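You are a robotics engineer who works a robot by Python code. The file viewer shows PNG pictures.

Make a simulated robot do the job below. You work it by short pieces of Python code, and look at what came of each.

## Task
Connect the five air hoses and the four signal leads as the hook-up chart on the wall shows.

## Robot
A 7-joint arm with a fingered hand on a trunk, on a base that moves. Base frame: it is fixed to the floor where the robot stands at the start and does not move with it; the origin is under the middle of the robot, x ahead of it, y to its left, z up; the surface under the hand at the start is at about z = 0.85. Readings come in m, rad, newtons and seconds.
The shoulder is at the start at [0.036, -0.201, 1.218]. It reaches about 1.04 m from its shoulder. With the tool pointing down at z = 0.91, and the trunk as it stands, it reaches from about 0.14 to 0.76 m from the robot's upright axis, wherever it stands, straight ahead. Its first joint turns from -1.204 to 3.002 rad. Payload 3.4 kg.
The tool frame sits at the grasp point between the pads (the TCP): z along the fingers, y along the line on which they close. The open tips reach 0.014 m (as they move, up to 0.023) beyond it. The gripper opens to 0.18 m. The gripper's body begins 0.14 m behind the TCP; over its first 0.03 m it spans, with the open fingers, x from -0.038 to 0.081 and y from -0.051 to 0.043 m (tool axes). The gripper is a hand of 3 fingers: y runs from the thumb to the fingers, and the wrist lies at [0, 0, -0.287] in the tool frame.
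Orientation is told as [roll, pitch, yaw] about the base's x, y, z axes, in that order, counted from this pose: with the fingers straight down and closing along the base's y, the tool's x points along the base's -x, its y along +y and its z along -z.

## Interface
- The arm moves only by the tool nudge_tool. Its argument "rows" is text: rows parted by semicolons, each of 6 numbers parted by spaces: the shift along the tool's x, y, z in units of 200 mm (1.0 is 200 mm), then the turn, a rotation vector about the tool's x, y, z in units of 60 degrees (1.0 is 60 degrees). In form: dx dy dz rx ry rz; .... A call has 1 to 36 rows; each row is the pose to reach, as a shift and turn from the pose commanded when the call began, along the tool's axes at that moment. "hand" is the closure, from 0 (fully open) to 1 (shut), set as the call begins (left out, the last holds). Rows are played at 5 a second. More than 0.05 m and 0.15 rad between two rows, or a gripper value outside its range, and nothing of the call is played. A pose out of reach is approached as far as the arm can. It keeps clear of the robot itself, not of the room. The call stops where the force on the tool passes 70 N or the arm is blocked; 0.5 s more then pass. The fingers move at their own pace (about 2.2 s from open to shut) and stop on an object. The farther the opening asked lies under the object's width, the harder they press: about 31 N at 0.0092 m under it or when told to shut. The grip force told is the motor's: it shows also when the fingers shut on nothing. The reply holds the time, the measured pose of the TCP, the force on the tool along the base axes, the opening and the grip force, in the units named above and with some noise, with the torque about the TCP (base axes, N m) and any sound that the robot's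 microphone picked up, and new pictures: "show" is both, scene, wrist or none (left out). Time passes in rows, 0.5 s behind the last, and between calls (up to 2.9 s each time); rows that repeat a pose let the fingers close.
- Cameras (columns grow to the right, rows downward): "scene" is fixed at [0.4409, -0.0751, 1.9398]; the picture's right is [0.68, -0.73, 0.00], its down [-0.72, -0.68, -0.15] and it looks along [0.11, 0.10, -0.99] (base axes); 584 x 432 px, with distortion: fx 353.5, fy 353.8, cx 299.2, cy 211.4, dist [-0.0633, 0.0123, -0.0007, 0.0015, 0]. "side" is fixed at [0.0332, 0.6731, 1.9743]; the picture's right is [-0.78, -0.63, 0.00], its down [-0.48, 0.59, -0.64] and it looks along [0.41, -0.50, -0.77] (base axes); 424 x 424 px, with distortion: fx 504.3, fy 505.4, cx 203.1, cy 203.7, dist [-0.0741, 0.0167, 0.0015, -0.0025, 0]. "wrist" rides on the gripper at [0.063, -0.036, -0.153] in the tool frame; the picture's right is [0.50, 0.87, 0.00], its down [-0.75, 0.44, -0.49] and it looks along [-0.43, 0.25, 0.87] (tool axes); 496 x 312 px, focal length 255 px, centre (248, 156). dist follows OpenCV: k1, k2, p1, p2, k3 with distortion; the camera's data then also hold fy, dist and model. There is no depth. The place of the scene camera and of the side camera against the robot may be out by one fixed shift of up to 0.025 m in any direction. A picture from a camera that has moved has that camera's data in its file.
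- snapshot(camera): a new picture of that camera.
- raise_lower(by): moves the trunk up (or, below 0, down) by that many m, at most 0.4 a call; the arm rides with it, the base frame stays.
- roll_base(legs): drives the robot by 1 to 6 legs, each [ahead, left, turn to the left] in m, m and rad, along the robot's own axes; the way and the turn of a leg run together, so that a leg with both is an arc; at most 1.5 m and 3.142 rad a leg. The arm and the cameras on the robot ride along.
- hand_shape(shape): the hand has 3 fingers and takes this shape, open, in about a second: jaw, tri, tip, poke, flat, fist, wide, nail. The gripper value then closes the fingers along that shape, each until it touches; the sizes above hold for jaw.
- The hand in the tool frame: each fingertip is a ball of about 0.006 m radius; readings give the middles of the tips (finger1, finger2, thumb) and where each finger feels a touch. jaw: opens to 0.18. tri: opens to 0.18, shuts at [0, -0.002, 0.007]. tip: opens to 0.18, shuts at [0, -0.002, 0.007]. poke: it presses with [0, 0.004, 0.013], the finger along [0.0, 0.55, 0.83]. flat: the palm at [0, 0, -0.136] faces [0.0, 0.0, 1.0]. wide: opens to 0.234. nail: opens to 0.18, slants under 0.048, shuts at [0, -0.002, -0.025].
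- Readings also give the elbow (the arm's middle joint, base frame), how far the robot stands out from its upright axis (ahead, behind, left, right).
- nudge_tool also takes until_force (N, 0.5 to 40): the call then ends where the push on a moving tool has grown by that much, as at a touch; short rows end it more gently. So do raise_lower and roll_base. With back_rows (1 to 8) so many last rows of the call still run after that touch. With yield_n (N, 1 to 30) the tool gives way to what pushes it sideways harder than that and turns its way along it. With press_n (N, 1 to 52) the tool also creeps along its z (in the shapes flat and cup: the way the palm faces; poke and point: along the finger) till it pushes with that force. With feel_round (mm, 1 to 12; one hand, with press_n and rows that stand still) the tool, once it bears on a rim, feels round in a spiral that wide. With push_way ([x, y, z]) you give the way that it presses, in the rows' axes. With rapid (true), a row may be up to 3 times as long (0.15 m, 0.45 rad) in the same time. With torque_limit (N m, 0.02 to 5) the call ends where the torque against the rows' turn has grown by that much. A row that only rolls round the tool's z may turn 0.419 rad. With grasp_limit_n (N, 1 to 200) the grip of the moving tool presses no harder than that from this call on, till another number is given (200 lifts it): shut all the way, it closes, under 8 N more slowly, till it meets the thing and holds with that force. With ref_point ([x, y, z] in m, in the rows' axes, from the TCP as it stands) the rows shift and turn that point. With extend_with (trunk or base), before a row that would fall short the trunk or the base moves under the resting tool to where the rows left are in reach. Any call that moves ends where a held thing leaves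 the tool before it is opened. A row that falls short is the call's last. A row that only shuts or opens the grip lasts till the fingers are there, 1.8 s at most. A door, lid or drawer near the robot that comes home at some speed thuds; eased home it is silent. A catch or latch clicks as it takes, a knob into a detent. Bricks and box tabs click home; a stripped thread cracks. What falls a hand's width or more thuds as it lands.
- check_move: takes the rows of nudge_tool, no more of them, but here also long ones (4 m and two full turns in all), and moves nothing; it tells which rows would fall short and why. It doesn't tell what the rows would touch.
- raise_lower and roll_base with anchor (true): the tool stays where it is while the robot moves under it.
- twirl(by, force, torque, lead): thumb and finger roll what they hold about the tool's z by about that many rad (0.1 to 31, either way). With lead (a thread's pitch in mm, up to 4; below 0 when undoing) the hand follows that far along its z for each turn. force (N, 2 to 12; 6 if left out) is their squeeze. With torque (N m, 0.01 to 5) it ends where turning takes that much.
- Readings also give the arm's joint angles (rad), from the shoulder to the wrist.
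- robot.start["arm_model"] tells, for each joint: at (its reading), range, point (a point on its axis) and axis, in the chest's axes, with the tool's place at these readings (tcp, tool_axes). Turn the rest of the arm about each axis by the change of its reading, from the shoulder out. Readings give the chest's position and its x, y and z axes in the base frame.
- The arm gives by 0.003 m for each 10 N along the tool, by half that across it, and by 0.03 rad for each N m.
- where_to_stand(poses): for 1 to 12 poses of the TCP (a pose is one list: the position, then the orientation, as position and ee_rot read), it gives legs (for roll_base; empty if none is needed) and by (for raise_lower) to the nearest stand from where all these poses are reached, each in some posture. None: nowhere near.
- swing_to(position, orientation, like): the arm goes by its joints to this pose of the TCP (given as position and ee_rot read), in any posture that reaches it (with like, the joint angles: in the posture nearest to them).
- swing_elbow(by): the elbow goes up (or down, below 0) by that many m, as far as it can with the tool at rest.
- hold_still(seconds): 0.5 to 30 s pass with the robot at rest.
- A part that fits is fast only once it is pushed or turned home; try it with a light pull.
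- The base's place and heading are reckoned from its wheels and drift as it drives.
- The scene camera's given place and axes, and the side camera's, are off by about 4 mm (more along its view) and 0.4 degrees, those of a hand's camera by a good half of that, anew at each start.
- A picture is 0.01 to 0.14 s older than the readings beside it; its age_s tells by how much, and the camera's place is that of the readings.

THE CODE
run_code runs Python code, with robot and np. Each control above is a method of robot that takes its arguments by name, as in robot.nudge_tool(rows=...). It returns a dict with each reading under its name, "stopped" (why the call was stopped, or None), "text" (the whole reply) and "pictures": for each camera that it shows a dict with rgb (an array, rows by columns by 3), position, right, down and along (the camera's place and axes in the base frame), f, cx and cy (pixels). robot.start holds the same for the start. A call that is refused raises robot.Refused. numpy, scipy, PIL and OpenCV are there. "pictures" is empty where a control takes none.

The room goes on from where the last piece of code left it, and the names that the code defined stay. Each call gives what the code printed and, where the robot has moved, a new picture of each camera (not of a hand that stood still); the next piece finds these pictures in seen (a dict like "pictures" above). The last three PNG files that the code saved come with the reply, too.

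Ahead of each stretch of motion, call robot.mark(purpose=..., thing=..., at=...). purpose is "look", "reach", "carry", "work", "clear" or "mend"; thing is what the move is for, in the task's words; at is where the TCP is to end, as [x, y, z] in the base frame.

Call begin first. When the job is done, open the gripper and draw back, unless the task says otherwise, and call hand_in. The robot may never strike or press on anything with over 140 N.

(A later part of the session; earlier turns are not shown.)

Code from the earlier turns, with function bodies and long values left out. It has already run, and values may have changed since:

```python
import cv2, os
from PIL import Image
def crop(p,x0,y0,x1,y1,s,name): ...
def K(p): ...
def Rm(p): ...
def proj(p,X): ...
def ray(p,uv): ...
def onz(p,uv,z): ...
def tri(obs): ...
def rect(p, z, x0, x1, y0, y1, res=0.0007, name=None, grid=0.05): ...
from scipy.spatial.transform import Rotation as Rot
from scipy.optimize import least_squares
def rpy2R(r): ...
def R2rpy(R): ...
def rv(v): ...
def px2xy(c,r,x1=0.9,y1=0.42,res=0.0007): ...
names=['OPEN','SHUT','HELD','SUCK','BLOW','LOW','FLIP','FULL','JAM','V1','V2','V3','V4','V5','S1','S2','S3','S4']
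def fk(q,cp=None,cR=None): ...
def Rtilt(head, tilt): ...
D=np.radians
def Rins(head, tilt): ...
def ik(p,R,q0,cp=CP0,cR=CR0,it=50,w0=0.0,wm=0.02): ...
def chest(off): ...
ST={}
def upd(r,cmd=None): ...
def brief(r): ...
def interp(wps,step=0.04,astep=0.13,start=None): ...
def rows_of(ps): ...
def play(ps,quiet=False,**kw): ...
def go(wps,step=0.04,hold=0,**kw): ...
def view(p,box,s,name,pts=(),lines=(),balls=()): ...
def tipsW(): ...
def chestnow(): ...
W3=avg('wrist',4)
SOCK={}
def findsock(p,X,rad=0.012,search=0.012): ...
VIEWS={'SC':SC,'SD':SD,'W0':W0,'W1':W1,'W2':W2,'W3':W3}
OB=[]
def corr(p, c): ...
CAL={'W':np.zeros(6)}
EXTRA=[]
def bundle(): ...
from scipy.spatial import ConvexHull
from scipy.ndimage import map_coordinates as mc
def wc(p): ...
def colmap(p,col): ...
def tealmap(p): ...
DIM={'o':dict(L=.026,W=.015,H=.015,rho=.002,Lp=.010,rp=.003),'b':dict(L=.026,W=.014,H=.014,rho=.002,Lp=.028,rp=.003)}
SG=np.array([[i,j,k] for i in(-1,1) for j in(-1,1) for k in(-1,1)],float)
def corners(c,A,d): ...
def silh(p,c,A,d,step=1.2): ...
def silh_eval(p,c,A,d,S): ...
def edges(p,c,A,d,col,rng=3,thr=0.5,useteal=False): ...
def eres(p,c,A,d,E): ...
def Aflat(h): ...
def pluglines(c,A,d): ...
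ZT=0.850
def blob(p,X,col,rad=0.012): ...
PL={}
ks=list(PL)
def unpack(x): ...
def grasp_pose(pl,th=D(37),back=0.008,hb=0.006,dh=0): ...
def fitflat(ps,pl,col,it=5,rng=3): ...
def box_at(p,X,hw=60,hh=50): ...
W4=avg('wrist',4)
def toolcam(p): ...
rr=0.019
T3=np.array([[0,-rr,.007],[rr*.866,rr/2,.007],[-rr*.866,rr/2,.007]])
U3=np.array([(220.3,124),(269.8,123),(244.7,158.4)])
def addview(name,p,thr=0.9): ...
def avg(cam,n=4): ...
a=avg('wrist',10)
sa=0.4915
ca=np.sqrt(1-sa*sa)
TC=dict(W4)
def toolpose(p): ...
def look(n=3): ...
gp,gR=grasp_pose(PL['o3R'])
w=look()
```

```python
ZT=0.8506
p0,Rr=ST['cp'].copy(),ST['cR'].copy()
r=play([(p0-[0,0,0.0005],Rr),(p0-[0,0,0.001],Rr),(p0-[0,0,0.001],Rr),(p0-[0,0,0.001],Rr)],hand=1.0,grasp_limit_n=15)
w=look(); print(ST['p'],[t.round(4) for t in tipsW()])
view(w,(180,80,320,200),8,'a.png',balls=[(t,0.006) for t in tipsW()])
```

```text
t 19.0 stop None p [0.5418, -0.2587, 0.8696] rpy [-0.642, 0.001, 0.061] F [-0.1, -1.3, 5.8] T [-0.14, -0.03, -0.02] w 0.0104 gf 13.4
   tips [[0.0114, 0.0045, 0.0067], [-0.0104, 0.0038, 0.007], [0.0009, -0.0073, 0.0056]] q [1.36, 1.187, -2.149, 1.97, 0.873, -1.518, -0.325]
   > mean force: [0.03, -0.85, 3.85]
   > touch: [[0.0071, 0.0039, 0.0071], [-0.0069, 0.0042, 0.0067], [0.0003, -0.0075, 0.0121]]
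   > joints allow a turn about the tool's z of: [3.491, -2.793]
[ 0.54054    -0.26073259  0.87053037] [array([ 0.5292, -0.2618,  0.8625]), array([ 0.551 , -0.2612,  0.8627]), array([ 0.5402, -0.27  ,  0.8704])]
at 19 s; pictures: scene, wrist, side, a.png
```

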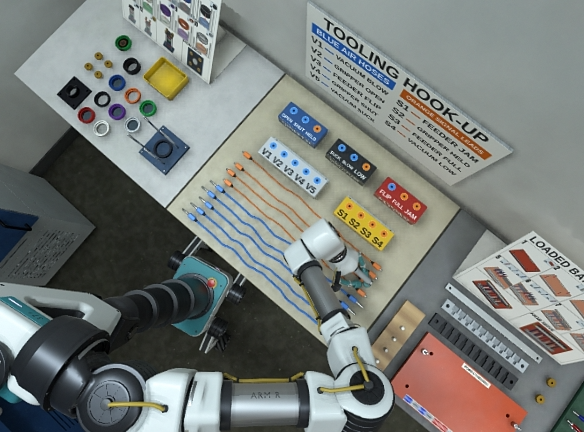

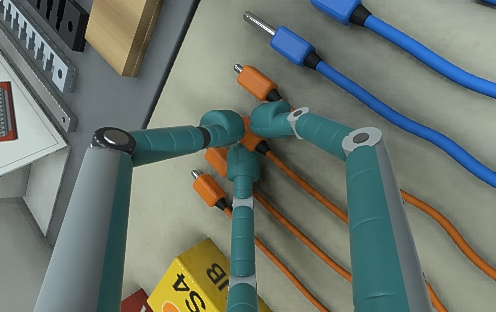

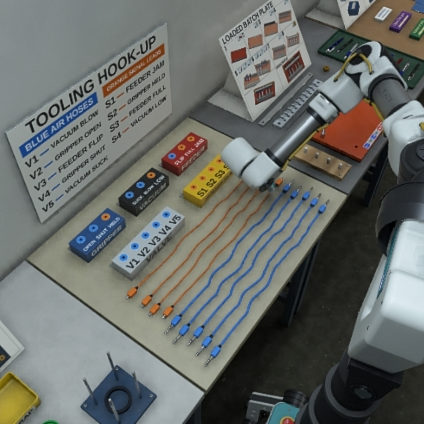

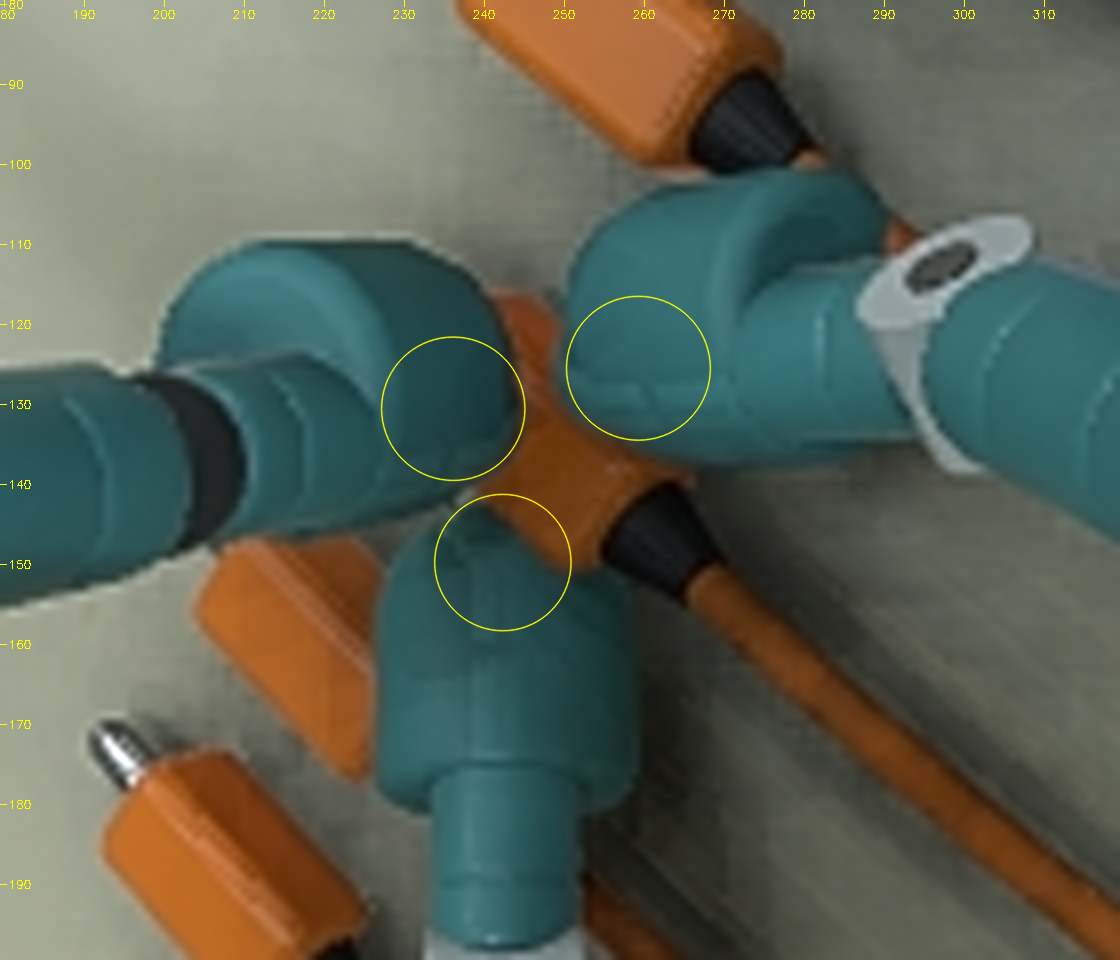

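```python
robot.mark(purpose='mend',thing='orange signal lead 3, right plug: pinch lower',at=[0.5415,-0.260,0.8685])
p0,Rr=ST['cp'].copy(),ST['cR'].copy()
r=play([(p0+[0.001,0.0007,-0.0005],Rr)]*2,hand=0.88)
w=look(); print(ST['p'],[t.round(4) for t in tipsW()]); pl=fitflat([w],PL['o3R'],'o',rng=2)
view(w,(180,80,320,200),8,'a.png',balls=[(t,0.006) for t in tipsW()],lines=pluglines(np.r_[pl[:2],ZT+.007],Aflat(pl[2]),DIM['o']))
```

```text
t 20.7 stop None p [0.5425, -0.2586, 0.8682] rpy [-0.637, 0.003, 0.063] F [0.0, -0.9, 1.3] T [0.02, 0.02, -0.02] w 0.0222 gf 0.0
   tips [[0.0156, 0.0068, 0.0078], [-0.0149, 0.0073, 0.0068], [0.0, -0.0124, 0.0056]] q [1.358, 1.185, -2.147, 1.965, 0.876, -1.511, -0.326]
   > touch: [[0.0136, 0.0103, 0.0138], [-0.0132, 0.0099, 0.0139], -]
   > joints allow a turn about the tool's z of: [3.491, -2.793]
[ 0.5428622  -0.25862966  0.86952606] [array([ 0.5272, -0.2588,  0.8592]), array([ 0.5576, -0.2559,  0.8597]), array([ 0.5437, -0.2719,  0.8724])]
fit [ 0.5433 -0.2666 -1.5319] deg -87.8 n 31 rms 0.14
at 21 s; pictures: scene, wrist, side, a.png
```

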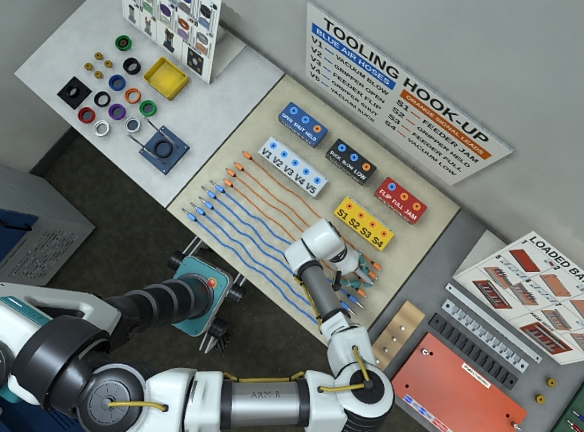

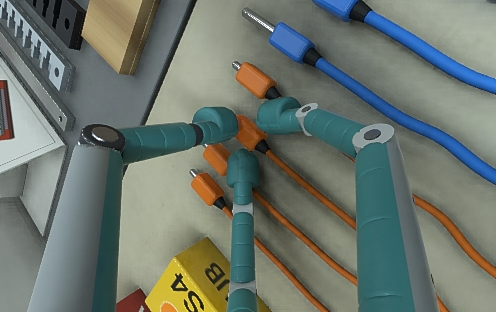

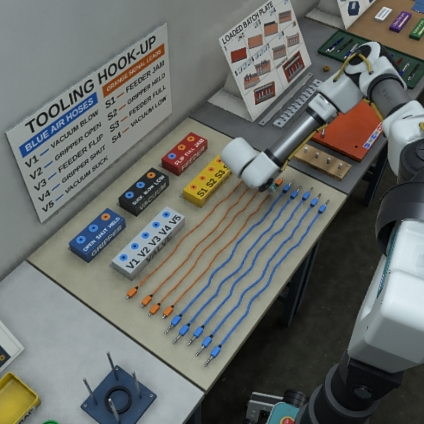

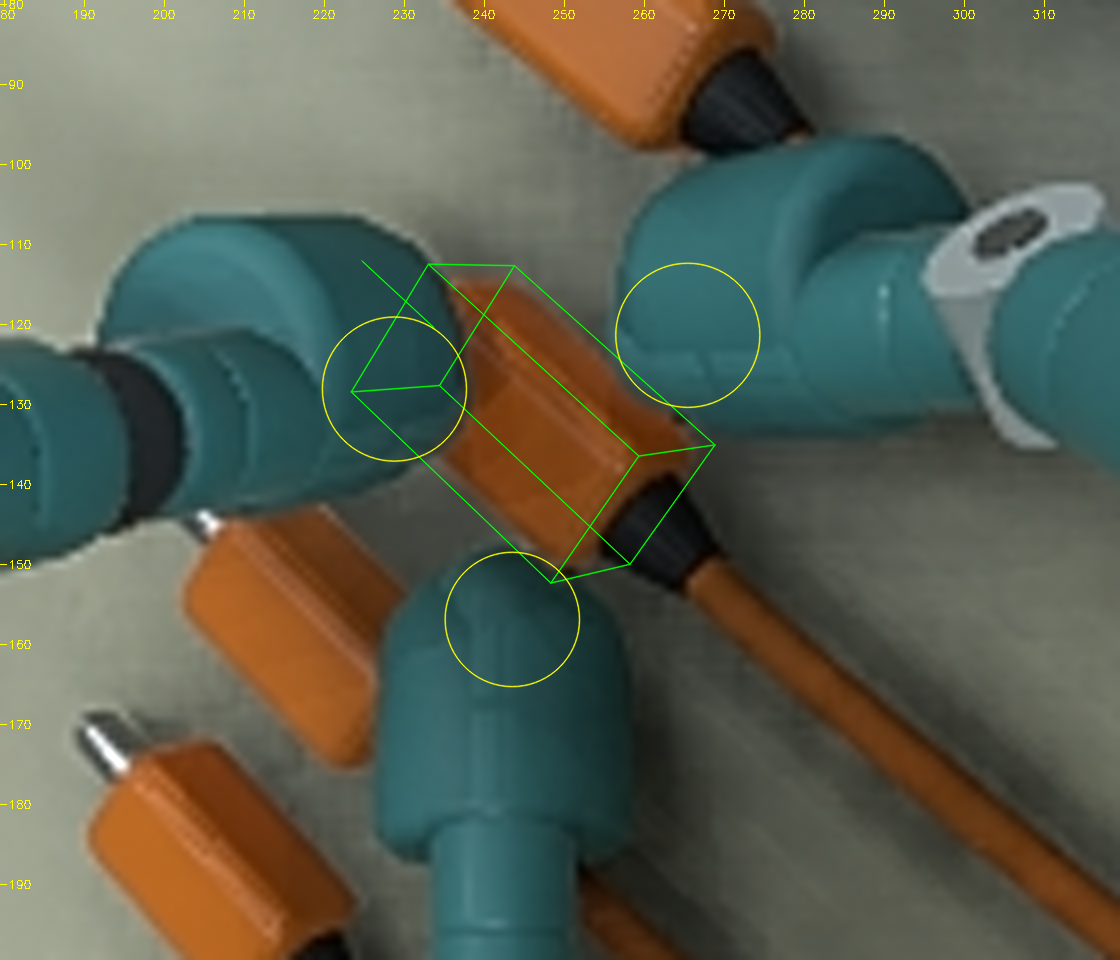

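```python
p0,Rr=ST['cp'].copy(),ST['cR'].copy()
r=play([(p0+[0.0,-0.0015,-0.0005],Rr)]*3,hand=0.92)
w=look(); print(ST['p'],[t.round(4) for t in tipsW()]); pl=fitflat([w],pl,'o',rng=2)
view(w,(180,80,320,200),8,'a.png',balls=[(t,0.006) for t in tipsW()],lines=pluglines(np.r_[pl[:2],ZT+.007],Aflat(pl[2]),DIM['o']))
```

```text
t 22.0 stop None p [0.5433, -0.261, 0.8683] rpy [-0.64, 0.001, 0.061] F [-0.2, 0.8, 4.0] T [-0.07, -0.03, -0.01] w 0.0183 gf 13.2
   tips [[0.0115, 0.0036, 0.0062], [-0.0109, 0.0037, 0.0058], [0.0001, -0.0082, 0.0037]] q [1.358, 1.187, -2.147, 1.962, 0.873, -1.511, -0.332]
   > mean force: [-0.25, 0.3, 2.65]
   > touch: [[0.007, 0.0042, 0.0054], [-0.0068, 0.0043, 0.0053], [-0.0007, -0.0065, 0.0091]]
   > joints allow a turn about the tool's z of: [3.491, -2.618]
[ 0.54286861 -0.2611344   0.86884625] [array([ 0.5314, -0.2627,  0.8617]), array([ 0.5538, -0.261 ,  0.862 ]), array([ 0.5433, -0.2699,  0.8708])]
fit [ 0.5435 -0.2673 -1.5831] deg -90.7 n 9 rms 0.04
at 22 s; pictures: scene, wrist, side, a.png
```

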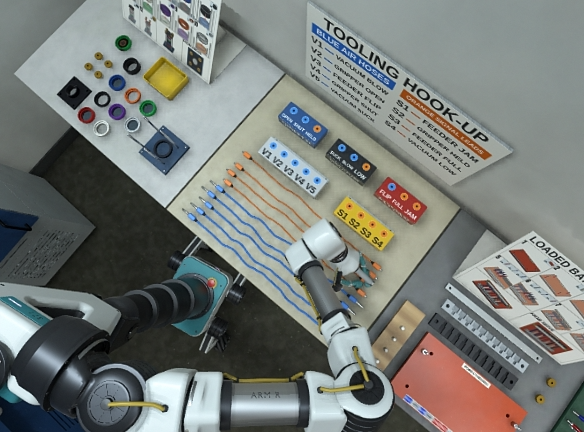

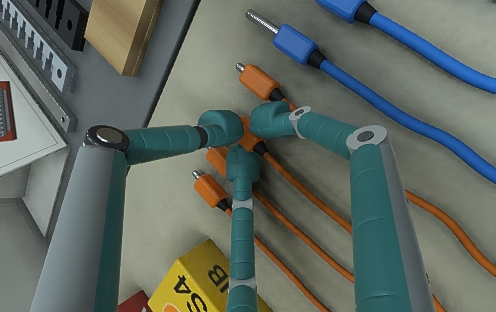

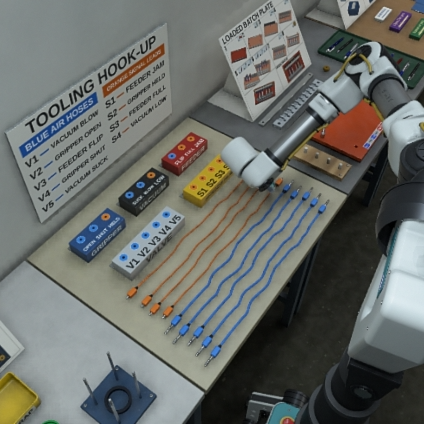

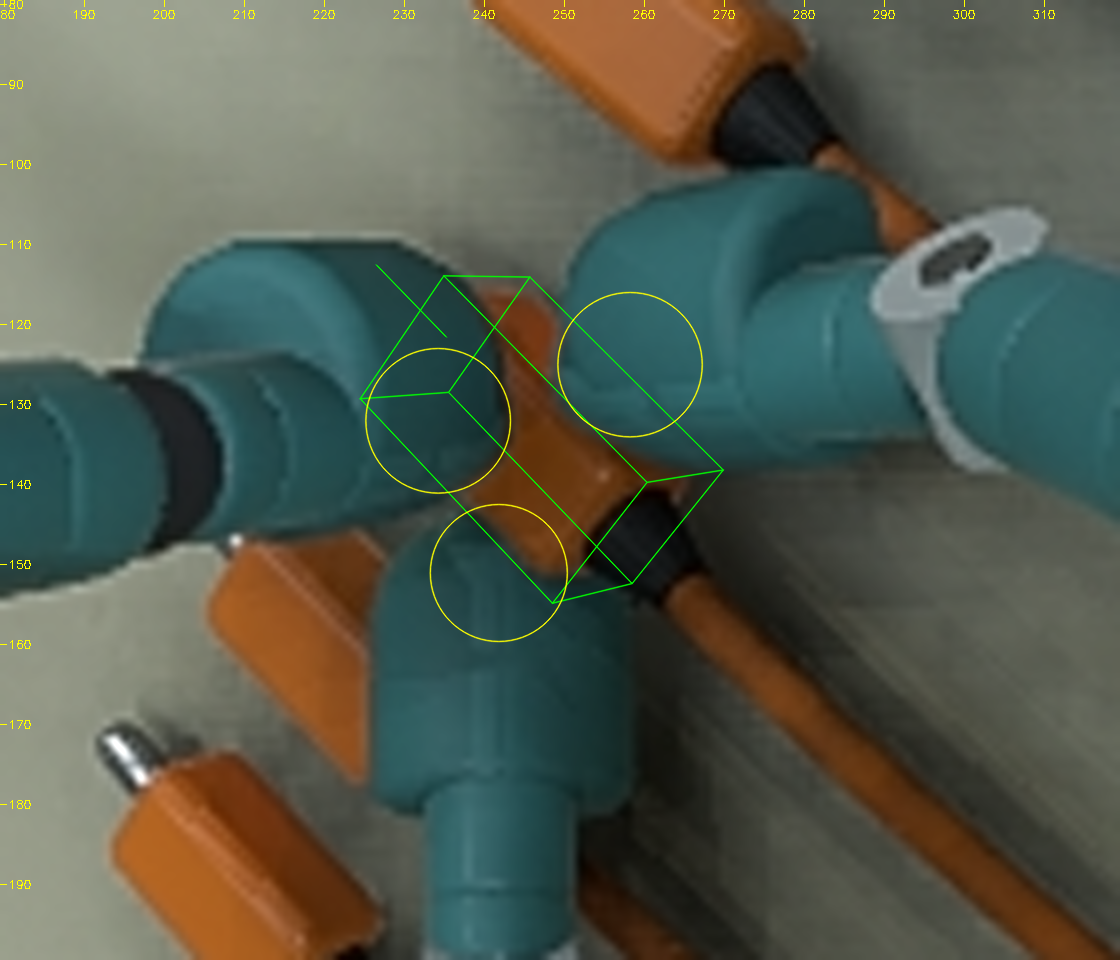

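```python
robot.mark(purpose='carry',thing='orange signal lead 3, right plug',at=[0.67,-0.17,0.93])
p0,Rr=ST['cp'].copy(),ST['cR'].copy()
r=go([(p0+[0,0,0.012],Rr,0.004),(p0+[0,0.005,0.04],Rr,0.01)],hold=1)
w=look(); print(ST['p'])
view(w,(180,80,320,200),8,'a.png',balls=[(t,0.006) for t in tipsW()])
sd=corr(avg('side',6),CAL['SD']); view(sd,box_at(sd,ST['p'],30,25),16,'b.png',balls=[(t,0.006) for t in tipsW()])
sc=corr(avg('scene',6),CAL['SC']); view(sc,box_at(sc,ST['p'],30,25),16,'c.png',balls=[(t,0.006) for t in tipsW()])
```

```text
t 23.9 stop stopped in row 7: the held thing left the tool; the commanded pose is now the measured one p [0.5423, -0.2574, 0.9036] rpy [-0.639, 0.003, 0.063] F [-0.4, -0.2, -1.9] T [-0.01, 0.01, 0.01] w 0.0161 gf 9.6
   tips [[0.0115, 0.0036, 0.0062], [-0.0109, 0.0037, 0.0058], [0.0002, -0.0065, 0.0034]] q [1.403, 1.232, -2.107, 2.035, 0.899, -1.587, -0.361]
   > touch: [[0.0058, 0.0034, 0.0058], [-0.0066, 0.0048, 0.0055], [0.0002, -0.0029, 0.0073]]
   > joints allow a turn about the tool's z of: [3.491, -2.618]
   > stopped in row 7: the held thing left the tool; the commanded pose is now the measured one
[ 0.54097973 -0.25708491  0.90339813]
at 24 s; pictures: scene, wrist, side, a.png, b.png, c.png
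```

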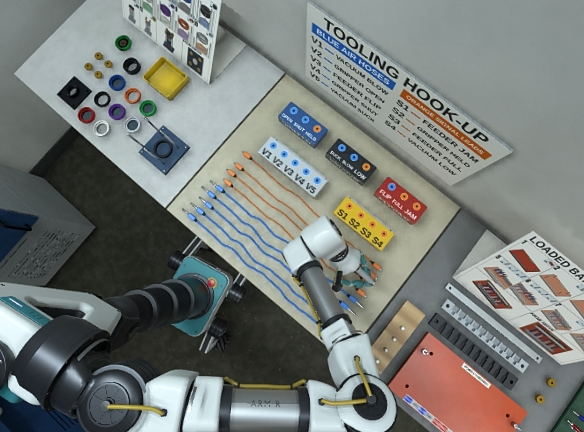

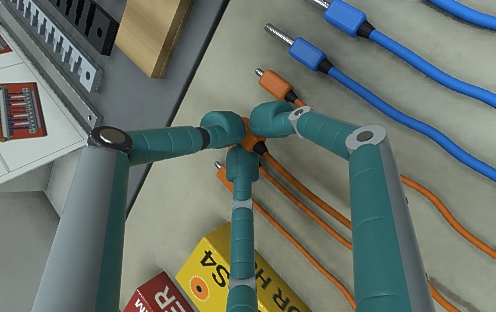

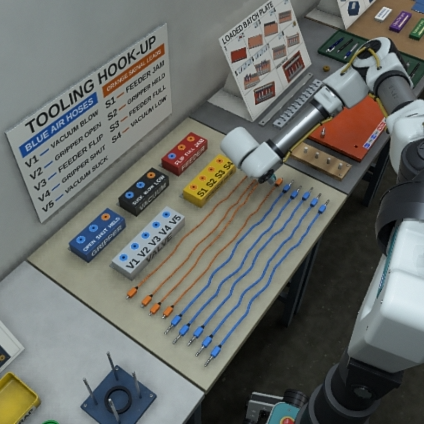

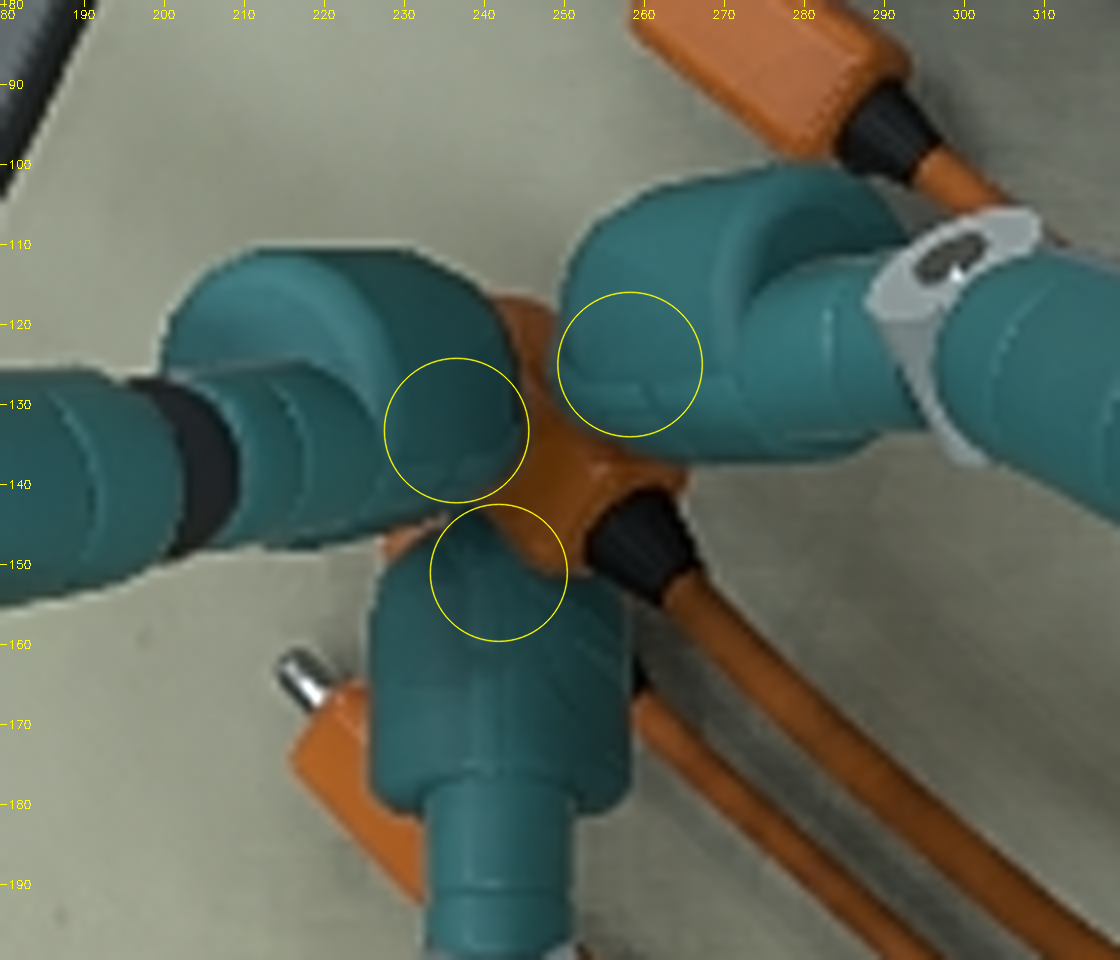

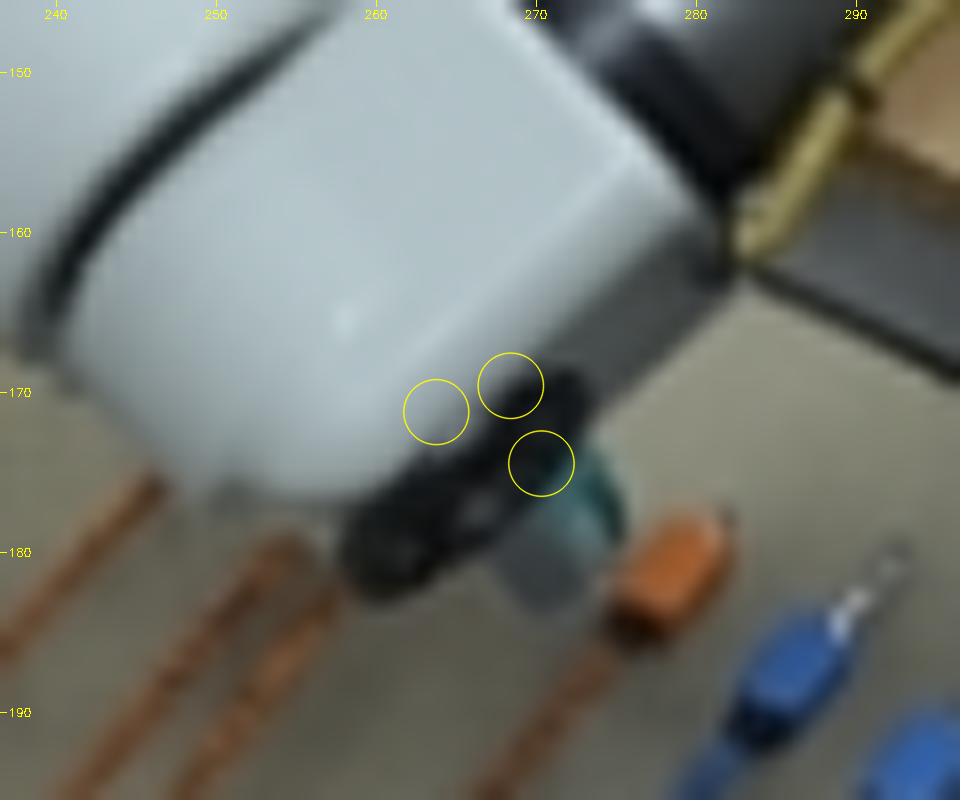

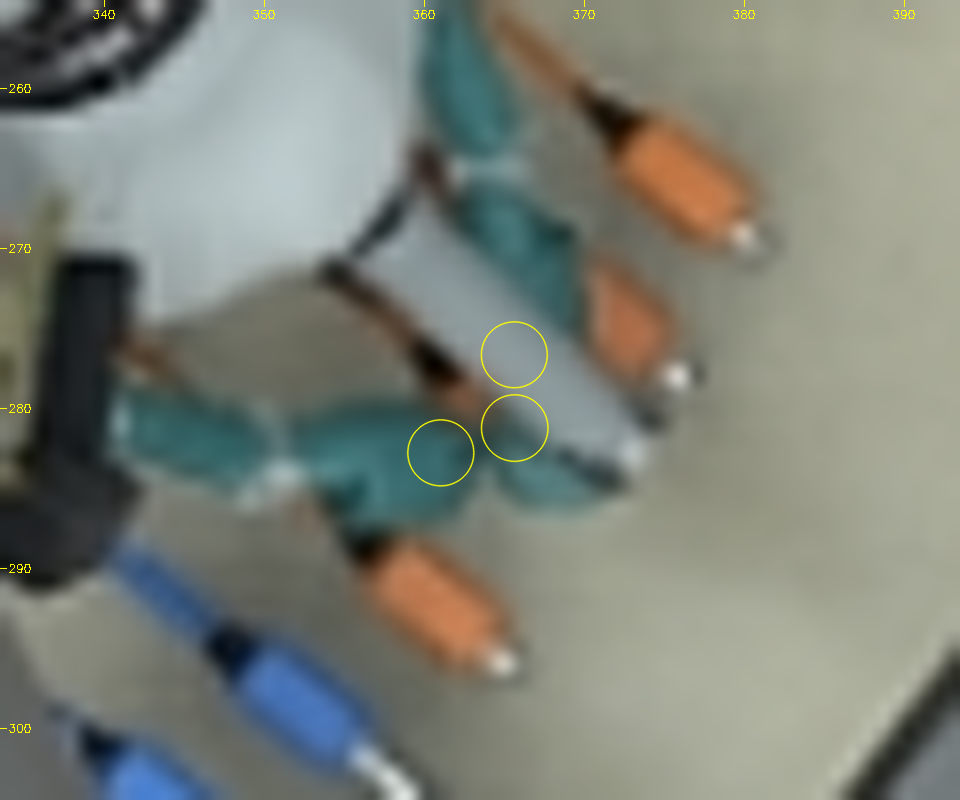

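```python
p0,Rr=ST['cp'].copy(),ST['cR'].copy()
r=play([(p0+[0,0.002*k,0.003*k],Rr) for k in (1,2,3,4)],hand=1.0,grasp_limit_n=30)
w=look(); print(ST['p'])
view(w,(180,80,320,200),8,'a.png',balls=[(t,0.006) for t in tipsW()])
```

```text
t 25.2 stop None p [0.5424, -0.2488, 0.915] rpy [-0.636, 0.002, 0.062] F [-0.1, 0.1, -0.6] T [-0.01, -0.01, -0.01] w 0.0157 gf 30.3
   tips [[0.0101, 0.0048, 0.0057], [-0.0104, 0.004, 0.0061], [-0.0001, -0.0013, 0.0006]] q [1.417, 1.234, -2.093, 2.063, 0.915, -1.62, -0.356]
   > touch: [[0.0067, 0.0033, 0.0063], [-0.0071, 0.0038, 0.0055], [0.0001, -0.0001, 0.006]]
   > joints allow a turn about the tool's z of: [3.491, -2.618]
[ 0.54067937 -0.24882202  0.9143993 ]
at 25 s; pictures: scene, wrist, side, a.png
```

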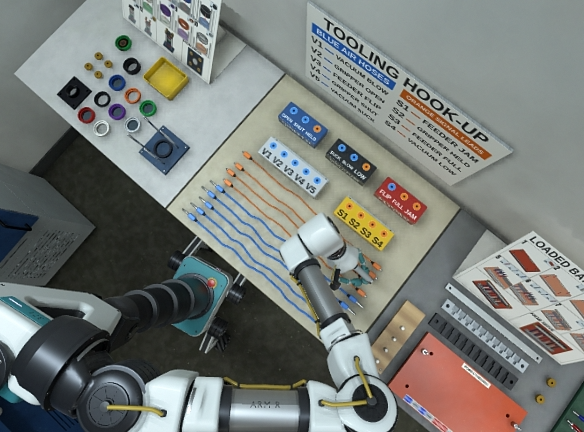

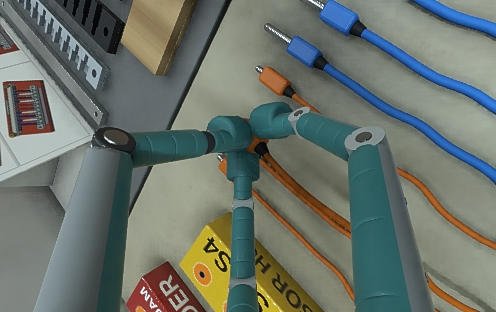

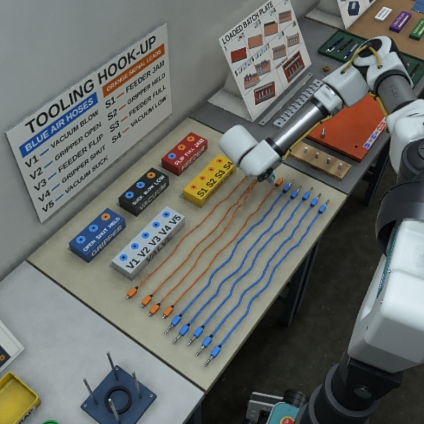

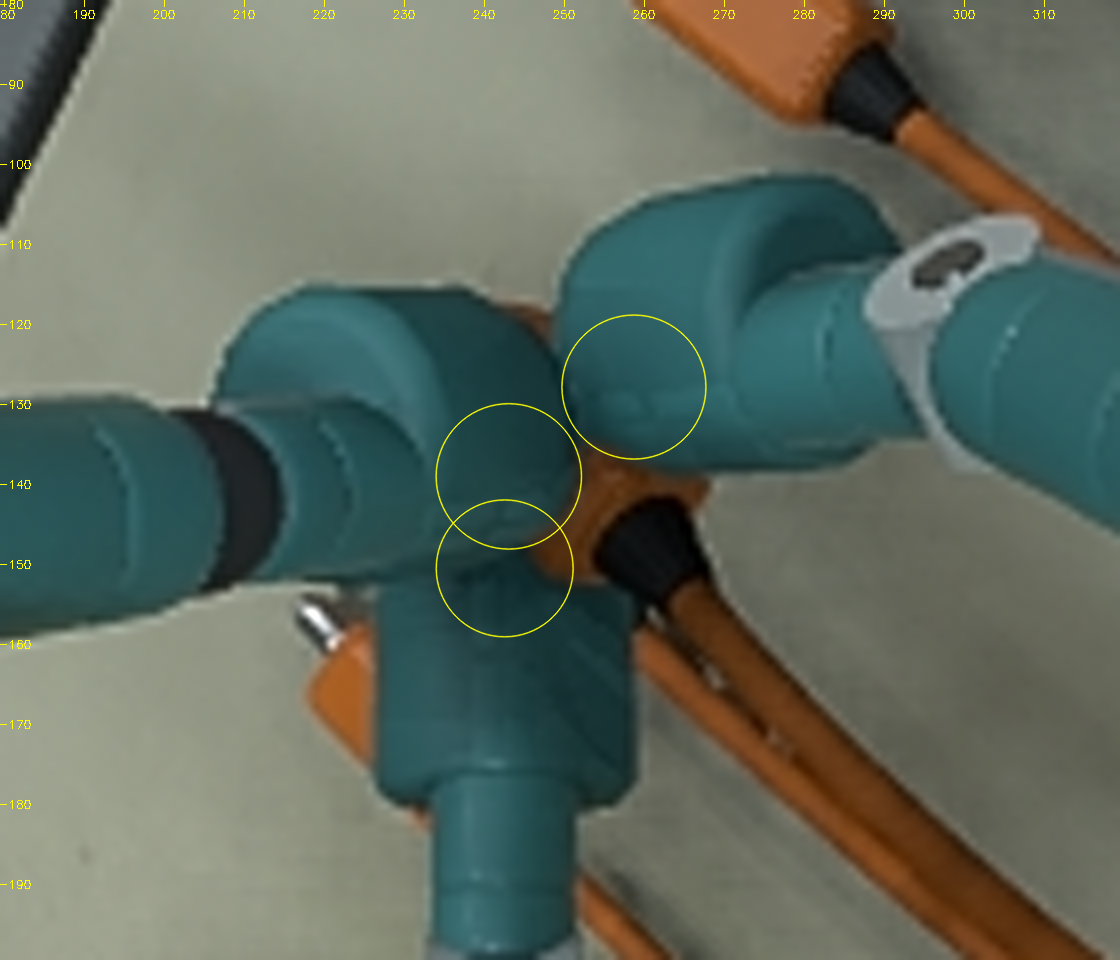

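```python
DIM['o'].update(cr0=.0048,cr1=.003,cl=.0085); DIM['b'].update(cr0=.005,cr1=.004,cl=.0085)
ANG=np.linspace(0,2*np.pi,28,endpoint=False)
def conepts(c,A,d):
    ring=np.stack([0*ANG,np.cos(ANG),np.sin(ANG)],1)
    return c+np.vstack([ring*d['cr0']+[-d['L']/2,0,0],ring*d['cr1']+[-d['L']/2-d['cl'],0,0]])@A.T
def hullsamples(uv,step=0.8):
    h=ConvexHull(uv).vertices; out=[]
    for i,j in zip(h,np.roll(h,-1)):
        m=max(1,int(round(np.linalg.norm(uv[j]-uv[i])/step)))
        for t in (np.arange(m)+0.5)/m: out.append((i,j,t))
    return np.array(out)
def hull_eval(uv,S):
    i=S[:,0].astype(int);j=S[:,1].astype(int);t=S[:,2:3]
    e=uv[j]-uv[i]; n=np.stack([e[:,1],-e[:,0]],1); n/=np.linalg.norm(n,axis=1,keepdims=True)+1e-9
    return uv[i]*(1-t)+uv[j]*t,n
def cone_edges(p,c,A,d,rng=2.5):
    uvp=proj(p,conepts(c,A,d)); S=hullsamples(uvp); S=S[~((S[:,0]>=28)&(S[:,1]>=28))]
    uv,n=hull_eval(uvp,S); br=p['rgb'].max(2).astype(float)
    ts=np.arange(-rng-2,rng+2.01,0.25); Pn=uv[:,None]+n[:,None]*ts[None,:,None]
    v=mc(br,[Pn[...,1],Pn[...,0]],order=3,mode='nearest'); keep=[];tg=[]
    for k in range(len(S)):
        g=np.gradient(v[k]); best=None
        for i in range(8,len(ts)-8):
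            if g[i]>=g[i-1] and g[i]>g[i+1] and g[i]>3 and v[k,i-6:i-2].min()<42 and v[k,i+2:i+7].max()>55:
                if best is None or abs(ts[i])<abs(ts[best]): best=i
        if best is None: continue
        i=best; t=ts[i]+0.25*0.5*(g[i-1]-g[i+1])/(g[i-1]-2*g[i]+g[i+1]); keep.append(k); tg.append(uv[k]+n[k]*t)
    return S[keep],np.array(tg).reshape(-1,2)
def cres(p,c,A,d,E):
    if len(E[0])==0: return np.zeros(0)
    uv,n=hull_eval(proj(p,conepts(c,A,d)),E[0]); return ((uv-E[1])*n).sum(1)
def drawfit(p,items,box,s,name,dots=()):
    x0,y0,x1,y1=box; view(p,box,s,name); im=np.array(Image.open(name))
    f=lambda uv:(((np.array(uv)-[x0,y0]+0.5)*s-0.5)*16).round().astype(np.int32)
    for c,A,d in items:
        uv,n=silh_eval(p,c,A,d,silh(p,c,A,d,0.6)); cv2.polylines(im,[f(uv)],True,(0,255,0),1,cv2.LINE_AA,4)
        u=proj(p,conepts(c,A,d)); cv2.polylines(im,[f(u[ConvexHull(u).vertices])],True,(255,255,0),1,cv2.LINE_AA,4)
        T=c+A[:,0]*(d['L']/2+d['Lp']-d['rp']); cv2.line(im,tuple(f(proj(p,c+A[:,0]*d['L']/2))),tuple(f(proj(p,T))),(255,0,255),1,cv2.LINE_AA,4)
        cv2.circle(im,tuple(f(proj(p,T))),int(16*s*d['rp']*p['f']/np.dot(T-p['position'],p['along'])),(255,0,255),1,cv2.LINE_AA,4)
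    for uv in dots: cv2.circle(im,tuple(f(uv)),32,(255,255,255),-1,cv2.LINE_AA,4)
    Image.fromarray(im).save(name)
# dims from W4 and W3 (flat plugs)
vs=[wc(W4),wc(W3)]; kk=['o1R','o4R']
x=np.r_[[.026,.014,.014,.003,.0048,.003,.0085],PL['o1R'],PL['o4R']]
def unpack(x):
    d=dict(DIM['o'],L=x[0],W=x[1],H=x[2],rho=x[3],cr0=x[4],cr1=x[5],cl=x[6]); return d,[(np.r_[x[7+3*i:9+3*i],ZT+x[2]/2],Aflat(x[9+3*i])) for i in range(2)]
for it in range(4):
    d,ps=unpack(x); E=[(edges(vs[0],c,A,d,'o',thr=0.4),cone_edges(vs[0],c,A,d)) for c,A in ps]; x0=x.copy()
    def f(x):
        d,ps=unpack(x); return np.concatenate([np.r_[eres(vs[0],c,A,d,e[0]),cres(vs[0],c,A,d,e[1])] for (c,A),e in zip(ps,E)]+[(x[:7]-x0[:7])*200,[(x[1]-x[2])*3000]])
    s=least_squares(f,x,x_scale=0.001,loss='soft_l1',f_scale=0.3); x=s.x
print(x.round(4),np.std(s.fun)); d,ps=unpack(x)
drawfit(vs[0],[(c,A,d) for c,A in ps],(225,45,295,105),14,'a.png',dots=np.vstack([E[1][0][1],E[1][1][1]]))
```

```text
[ 0.026   0.014   0.014   0.0027  0.0047  0.0024  0.0084  0.6026 -0.2649
 -1.5581  0.5119 -0.282  -1.5163] 0.3196098229729072
at 25 s; pictures: a.png
```

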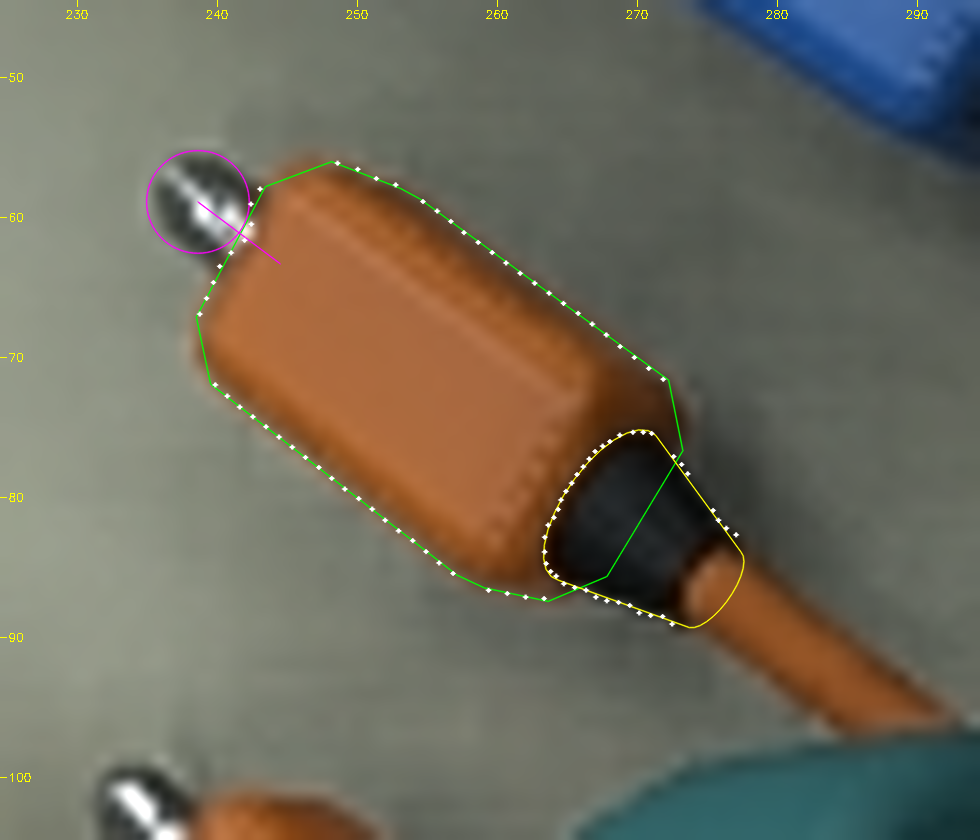

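```python
DIM['o'].update(L=.026,W=.014,H=.014,rho=.0027,cr0=.0047,cr1=.0027,cl=.0082,Lp=.010,rp=.0028)
k_=np.arange(200)+0.5; ph=np.arccos(1-2*k_/200); th_=np.pi*(1+5**.5)*k_; SPH=np.stack([np.cos(th_)*np.sin(ph),np.sin(th_)*np.sin(ph),np.cos(ph)],1)
SPH=np.vstack([np.abs(SPH[SPH[:,2]>0][::1]),np.eye(3),[[.707,.707,0],[.707,0,.707],[0,.707,.707]]])
def bodypts(c,A,d):
    h=np.array([d['L'],d['W'],d['H']])/2-d['rho']
    return c+((h+SPH*d['rho'])[None]*SG[:,None]).reshape(-1,3)@A.T
def body_edges(p,c,A,d,col,rng=2.5,thr=0.4):
    uvp=proj(p,bodypts(c,A,d)); S=hullsamples(uvp,1.0); uv,n=hull_eval(uvp,S)
    cm=colmap(p,col); tm=tealmap(p).astype(float); br=p['rgb'].max(2).astype(float)
    ts=np.arange(-rng-1.5,rng+3.01,0.25); Pn=uv[:,None]+n[:,None]*ts[None,:,None]
    g=lambda im:mc(im,[Pn[...,1],Pn[...,0]],order=1,mode='nearest'); v=g(cm); tv=g(tm); bv=g(br)
    cone=proj(p,conepts(c,A,d)); ch=cone[ConvexHull(cone).vertices].astype(np.float32)
    keep=[];tg=[];teal=[]; H,Wd=cm.shape
    for k in range(len(S)):
        if not(2<uv[k,0]<Wd-3 and 2<uv[k,1]<H-3): continue
        if cv2.pointPolygonTest(ch,tuple(map(float,uv[k])),True)>-1.5: continue
        I=np.where((v[k,:-1]>thr)&(v[k,1:]<=thr))[0]; I=I[np.abs(ts[I])<=rng]
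        if not len(I): continue
        i=I[np.abs(ts[I]).argmin()]
        if bv[k,i:i+8].min()<32: continue
        tl=tv[k,i:i+11].max()>0.5; t=ts[i]+0.25*(v[k,i]-thr)/(v[k,i]-v[k,i+1])+(0.3 if tl else 0)
        keep.append(k); tg.append(uv[k]+n[k]*t); teal.append(tl)
    return S[keep],np.array(tg).reshape(-1,2),np.array(teal,bool)
def bres(p,c,A,d,E):
    if len(E[0])==0: return np.zeros(0)
    uv,n=hull_eval(proj(p,bodypts(c,A,d)),E[0]); r=((uv-E[1])*n).sum(1)
    return np.where(E[2]&(r>0),r*0.1,r)
def heldpose(x):  # x: rear-face centre (3), phi, yaw, roll  in tool frame
    phi=x[3]; a=np.array([0,-np.cos(phi),np.sin(phi)]); up=np.array([0,-np.sin(phi),-np.cos(phi)])
    A=np.stack([a,np.cross(up,a),up],1)@rv([x[5],0,x[4]]); return x[:3]+A[:,0]*0.013,A
def fitheld(col,x0=None,name='a.png',phi0=45,pins=None):
    p=corr(dict(TC,rgb=ST['W']['rgb']),CAL['W']); d=DIM[col]; T=np.array(ST['r']['fingertips']); M=(T[0]+T[1])/2
    if x0 is None:
        ph=D(phi0); x0=np.r_[M+0.007*np.array([0,np.cos(ph),-np.sin(ph)])+0.003*np.array([0,np.sin(ph),np.cos(ph)]),ph,0,0]
    x=np.array(x0,float)
    for it in range(6):
        c,A=heldpose(x); rg=4 if it<2 else 2
        E=(body_edges(p,c,A,d,col,rng=rg),cone_edges(p,c,A,d,rng=rg)); xs=x.copy()
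        def f(x):
            c,A=heldpose(x)
            o=[bres(p,c,A,d,E[0])/0.4,cres(p,c,A,d,E[1])/0.5,[np.dot(M-c,A[:,1])/0.0001,x[4]/0.01,x[5]/0.015,(x[3]-xs[3])/0.1]]
            if pins is not None: o.append(pins(p,c,A,d))
            return np.concatenate(o)
        s=least_squares(f,x,x_scale=[.001]*3+[.05]*3,loss='soft_l1',f_scale=1); x=s.x
    c,A=heldpose(x); sd=np.sqrt(np.diag(np.linalg.inv(s.jac.T@s.jac)))
    print('held: phi %.1f yaw %.1f roll %.1f'%tuple(np.degrees(x[3:])),'sd',np.degrees(sd[3:]).round(1),'tips in plug frame mm',((T-c)@A*1e3).round(1).tolist(),'n',len(E[0][0]),len(E[1][0]),'rms',np.std(s.fun).round(2))
    if name: drawfit(p,[(c,A,d)],(200,80,290,170) if col=='b' else (215,100,285,170),12,name,dots=np.vstack([E[0][1],E[1][1]]))
    return x
for ph in (40,55): xh=fitheld('o',phi0=ph,name='a%d.png'%ph)
```

```text
held: phi 51.1 yaw 0.2 roll 0.2 sd [1.  0.5 0.9] tips in plug frame mm [[-6.0, -10.3, 2.6], [-5.1, 10.2, 2.9], [-6.1, -0.0, 10.5]] n 24 42 rms 0.49
held: phi 51.1 yaw 0.3 roll 0.2 sd [1.  0.5 0.9] tips in plug frame mm [[-6.0, -10.3, 2.6], [-5.1, 10.2, 2.9], [-6.1, -0.0, 10.5]] n 24 42 rms 0.49
at 25 s; pictures: a40.png, a55.png
```

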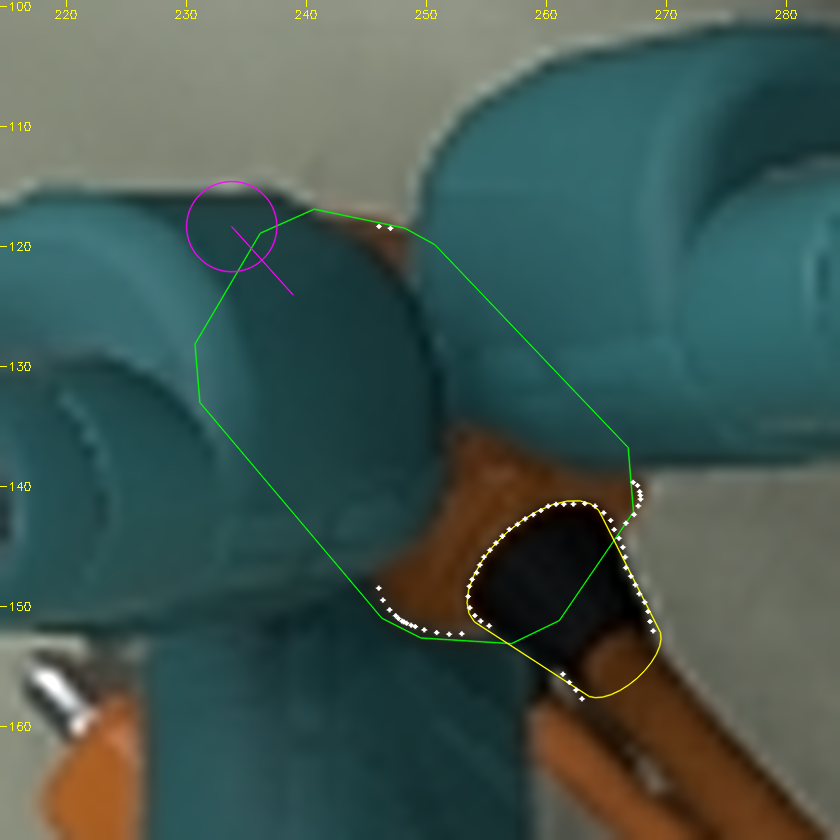

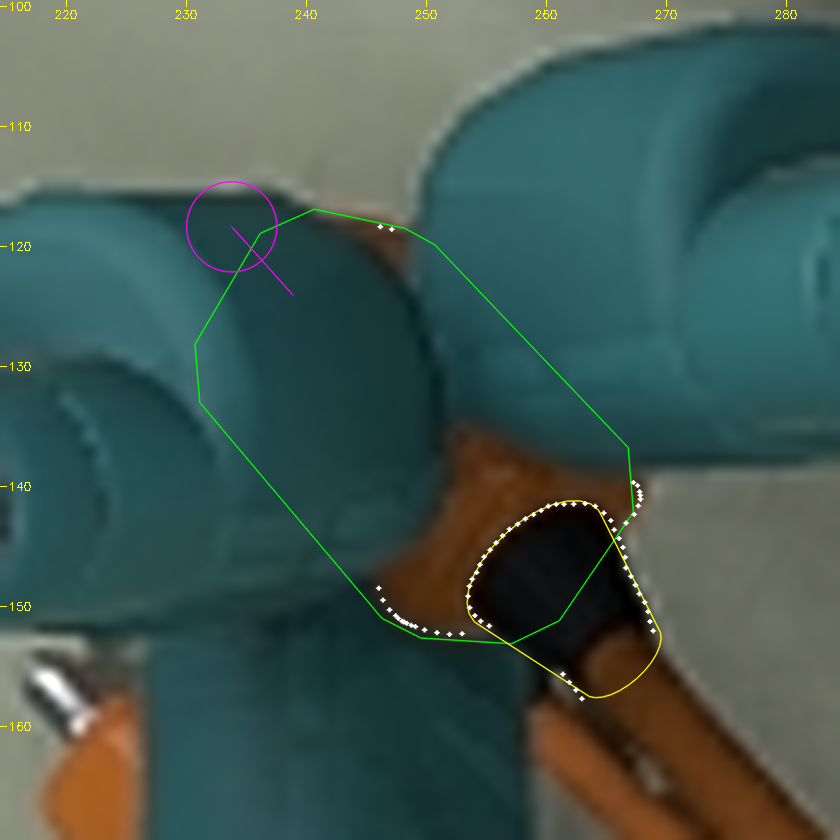

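```python
def ins_pose(sock,xh,col,head,gap):
    c,A=heldpose(xh); d=DIM[col]; a=np.array([0,0,-1.]); up=-np.array([np.cos(head),np.sin(head),0])
    R=np.stack([a,np.cross(up,a),up],1)@A.T; tip=c+A[:,0]*(d['L']/2+d['Lp'])
    return np.array(sock)+[0,0,gap]-R@tip,R
def smooth(wps,step=0.035,astep=0.12,n=None):
    # Bezier-like path through control poses (first = current command)
    Ps=[ST['cp']]+[np.array(w[0],float) for w in wps]; Rs=[ST['cR']]+[w[1] for w in wps]
    def ev(t):
        P=list(Ps);Q=list(Rs)
        while len(P)>1:
            P=[a*(1-t)+b*t for a,b in zip(P,P[1:])]; Q=[a@rv(Rot.from_matrix(a.T@b).as_rotvec()*t) for a,b in zip(Q,Q[1:])]
        return P[0],Q[0]
    ts=np.linspace(0,1,121); E=[ev(t) for t in ts]
    cost=np.r_[0,np.cumsum([max(np.linalg.norm(b[0]-a[0])/step,np.linalg.norm(Rot.from_matrix(a[1].T@b[1]).as_rotvec())/astep) for a,b in zip(E,E[1:])])]
    m=int(np.ceil(cost[-1]))+1
    u=np.r_[0.5,np.ones(m-2),0.5] if m>2 else np.ones(m); u=np.cumsum(u)/u.sum()
    return [ev(np.interp(k*cost[-1],cost,ts)) for k in u]
def chk(ps):
    sub=ps[::max(1,len(ps)//30+1)][:-1]+[ps[-1]]
    print(robot.check_move(rows=rows_of(sub))['text'])
HEAD=D(15)
ip,iR=ins_pose(SOCK['S3'],xh,'o',HEAD,0.028)
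robot.mark(purpose='carry',thing='orange signal lead 3, right plug to S3',at=(ip-[0,0,0.038]).tolist())
ps=smooth([(ST['cp']+[0.0,0.01,0.07],ST['cR']),(ip+[-0.01,0,0.04],iR),(ip,iR)]); print(len(ps)); chk(ps)
```

```text
17
every row is in reach
fingertips at the last pose, as now bent (base frame): [[0.679, -0.16, 0.948], [0.684, -0.18, 0.948], [0.675, -0.172, 0.949]]
at 25 s; pictures: scene, wrist, side
```

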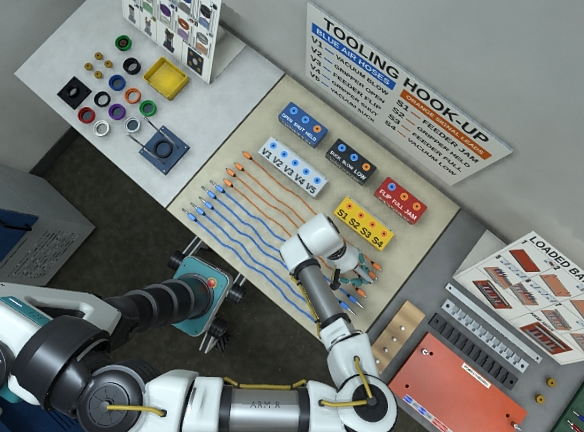

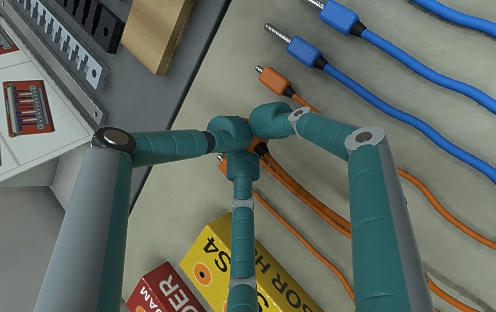

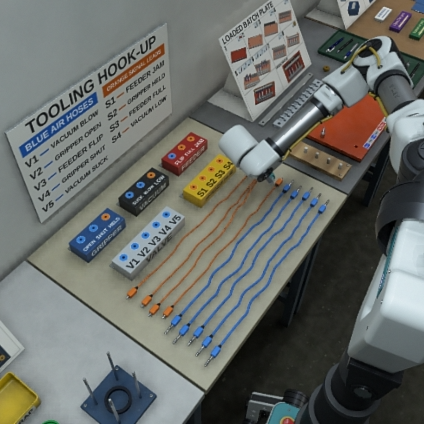

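```python
r=play(ps+[ps[-1]]); cmd=(ST['cp'].copy(),ST['cR'].copy())
w=look(); print('track err',(ST['p']-cmd[0]).round(4),Rot.from_matrix(ST['R']@cmd[1].T).as_rotvec().round(4))
xh=fitheld('o',xh,name='a.png'); addview('W5',ST['W'])
c,A=heldpose(xh); view(w,(130,20,370,220),5,'b.png',pts=[SOCK[n] for n in names[-4:]],lines=pluglines(ST['p']+ST['R']@c,ST['R']@A,DIM['o']))
```

```text
t 29.4 stop None p [0.6748, -0.1723, 0.95] rpy [0.68, 0.004, -1.306] F [0.4, -0.9, 0.3] T [-0.02, 0.01, 0.01] w 0.0125 gf 30.3
   tips [[0.0101, 0.0048, 0.0057], [-0.0104, 0.004, 0.0061], [-0.0001, -0.0004, 0.0025]] q [1.3, 1.56, -1.977, 2.004, 0.464, -0.478, 1.148]
   > touch: [[0.0078, 0.0033, 0.0063], [-0.0073, 0.0041, 0.0054], [-0.0001, 0.002, 0.0059]]
   > joints allow a turn about the tool's z of: [1.745, -4.014]
track err [ 0.0006 -0.0008  0.0014] [ 0.0016 -0.0027 -0.0009]
held: phi 52.3 yaw -2.7 roll -0.3 sd [2.6 0.7 0.9] tips in plug frame mm [[-6.6, -10.2, 4.1], [-6.7, 10.3, 4.6], [-6.4, -0.0, 10.3]] n 18 46 rms 0.73
W5  BLOW:0.98(-0.2,-0.1) LOW:0.97(-0.1,0.2) S2:0.97(-0.0,0.0) S3:0.96(0.0,0.1)
at 29 s; pictures: scene, wrist, side, a.png, b.png
```

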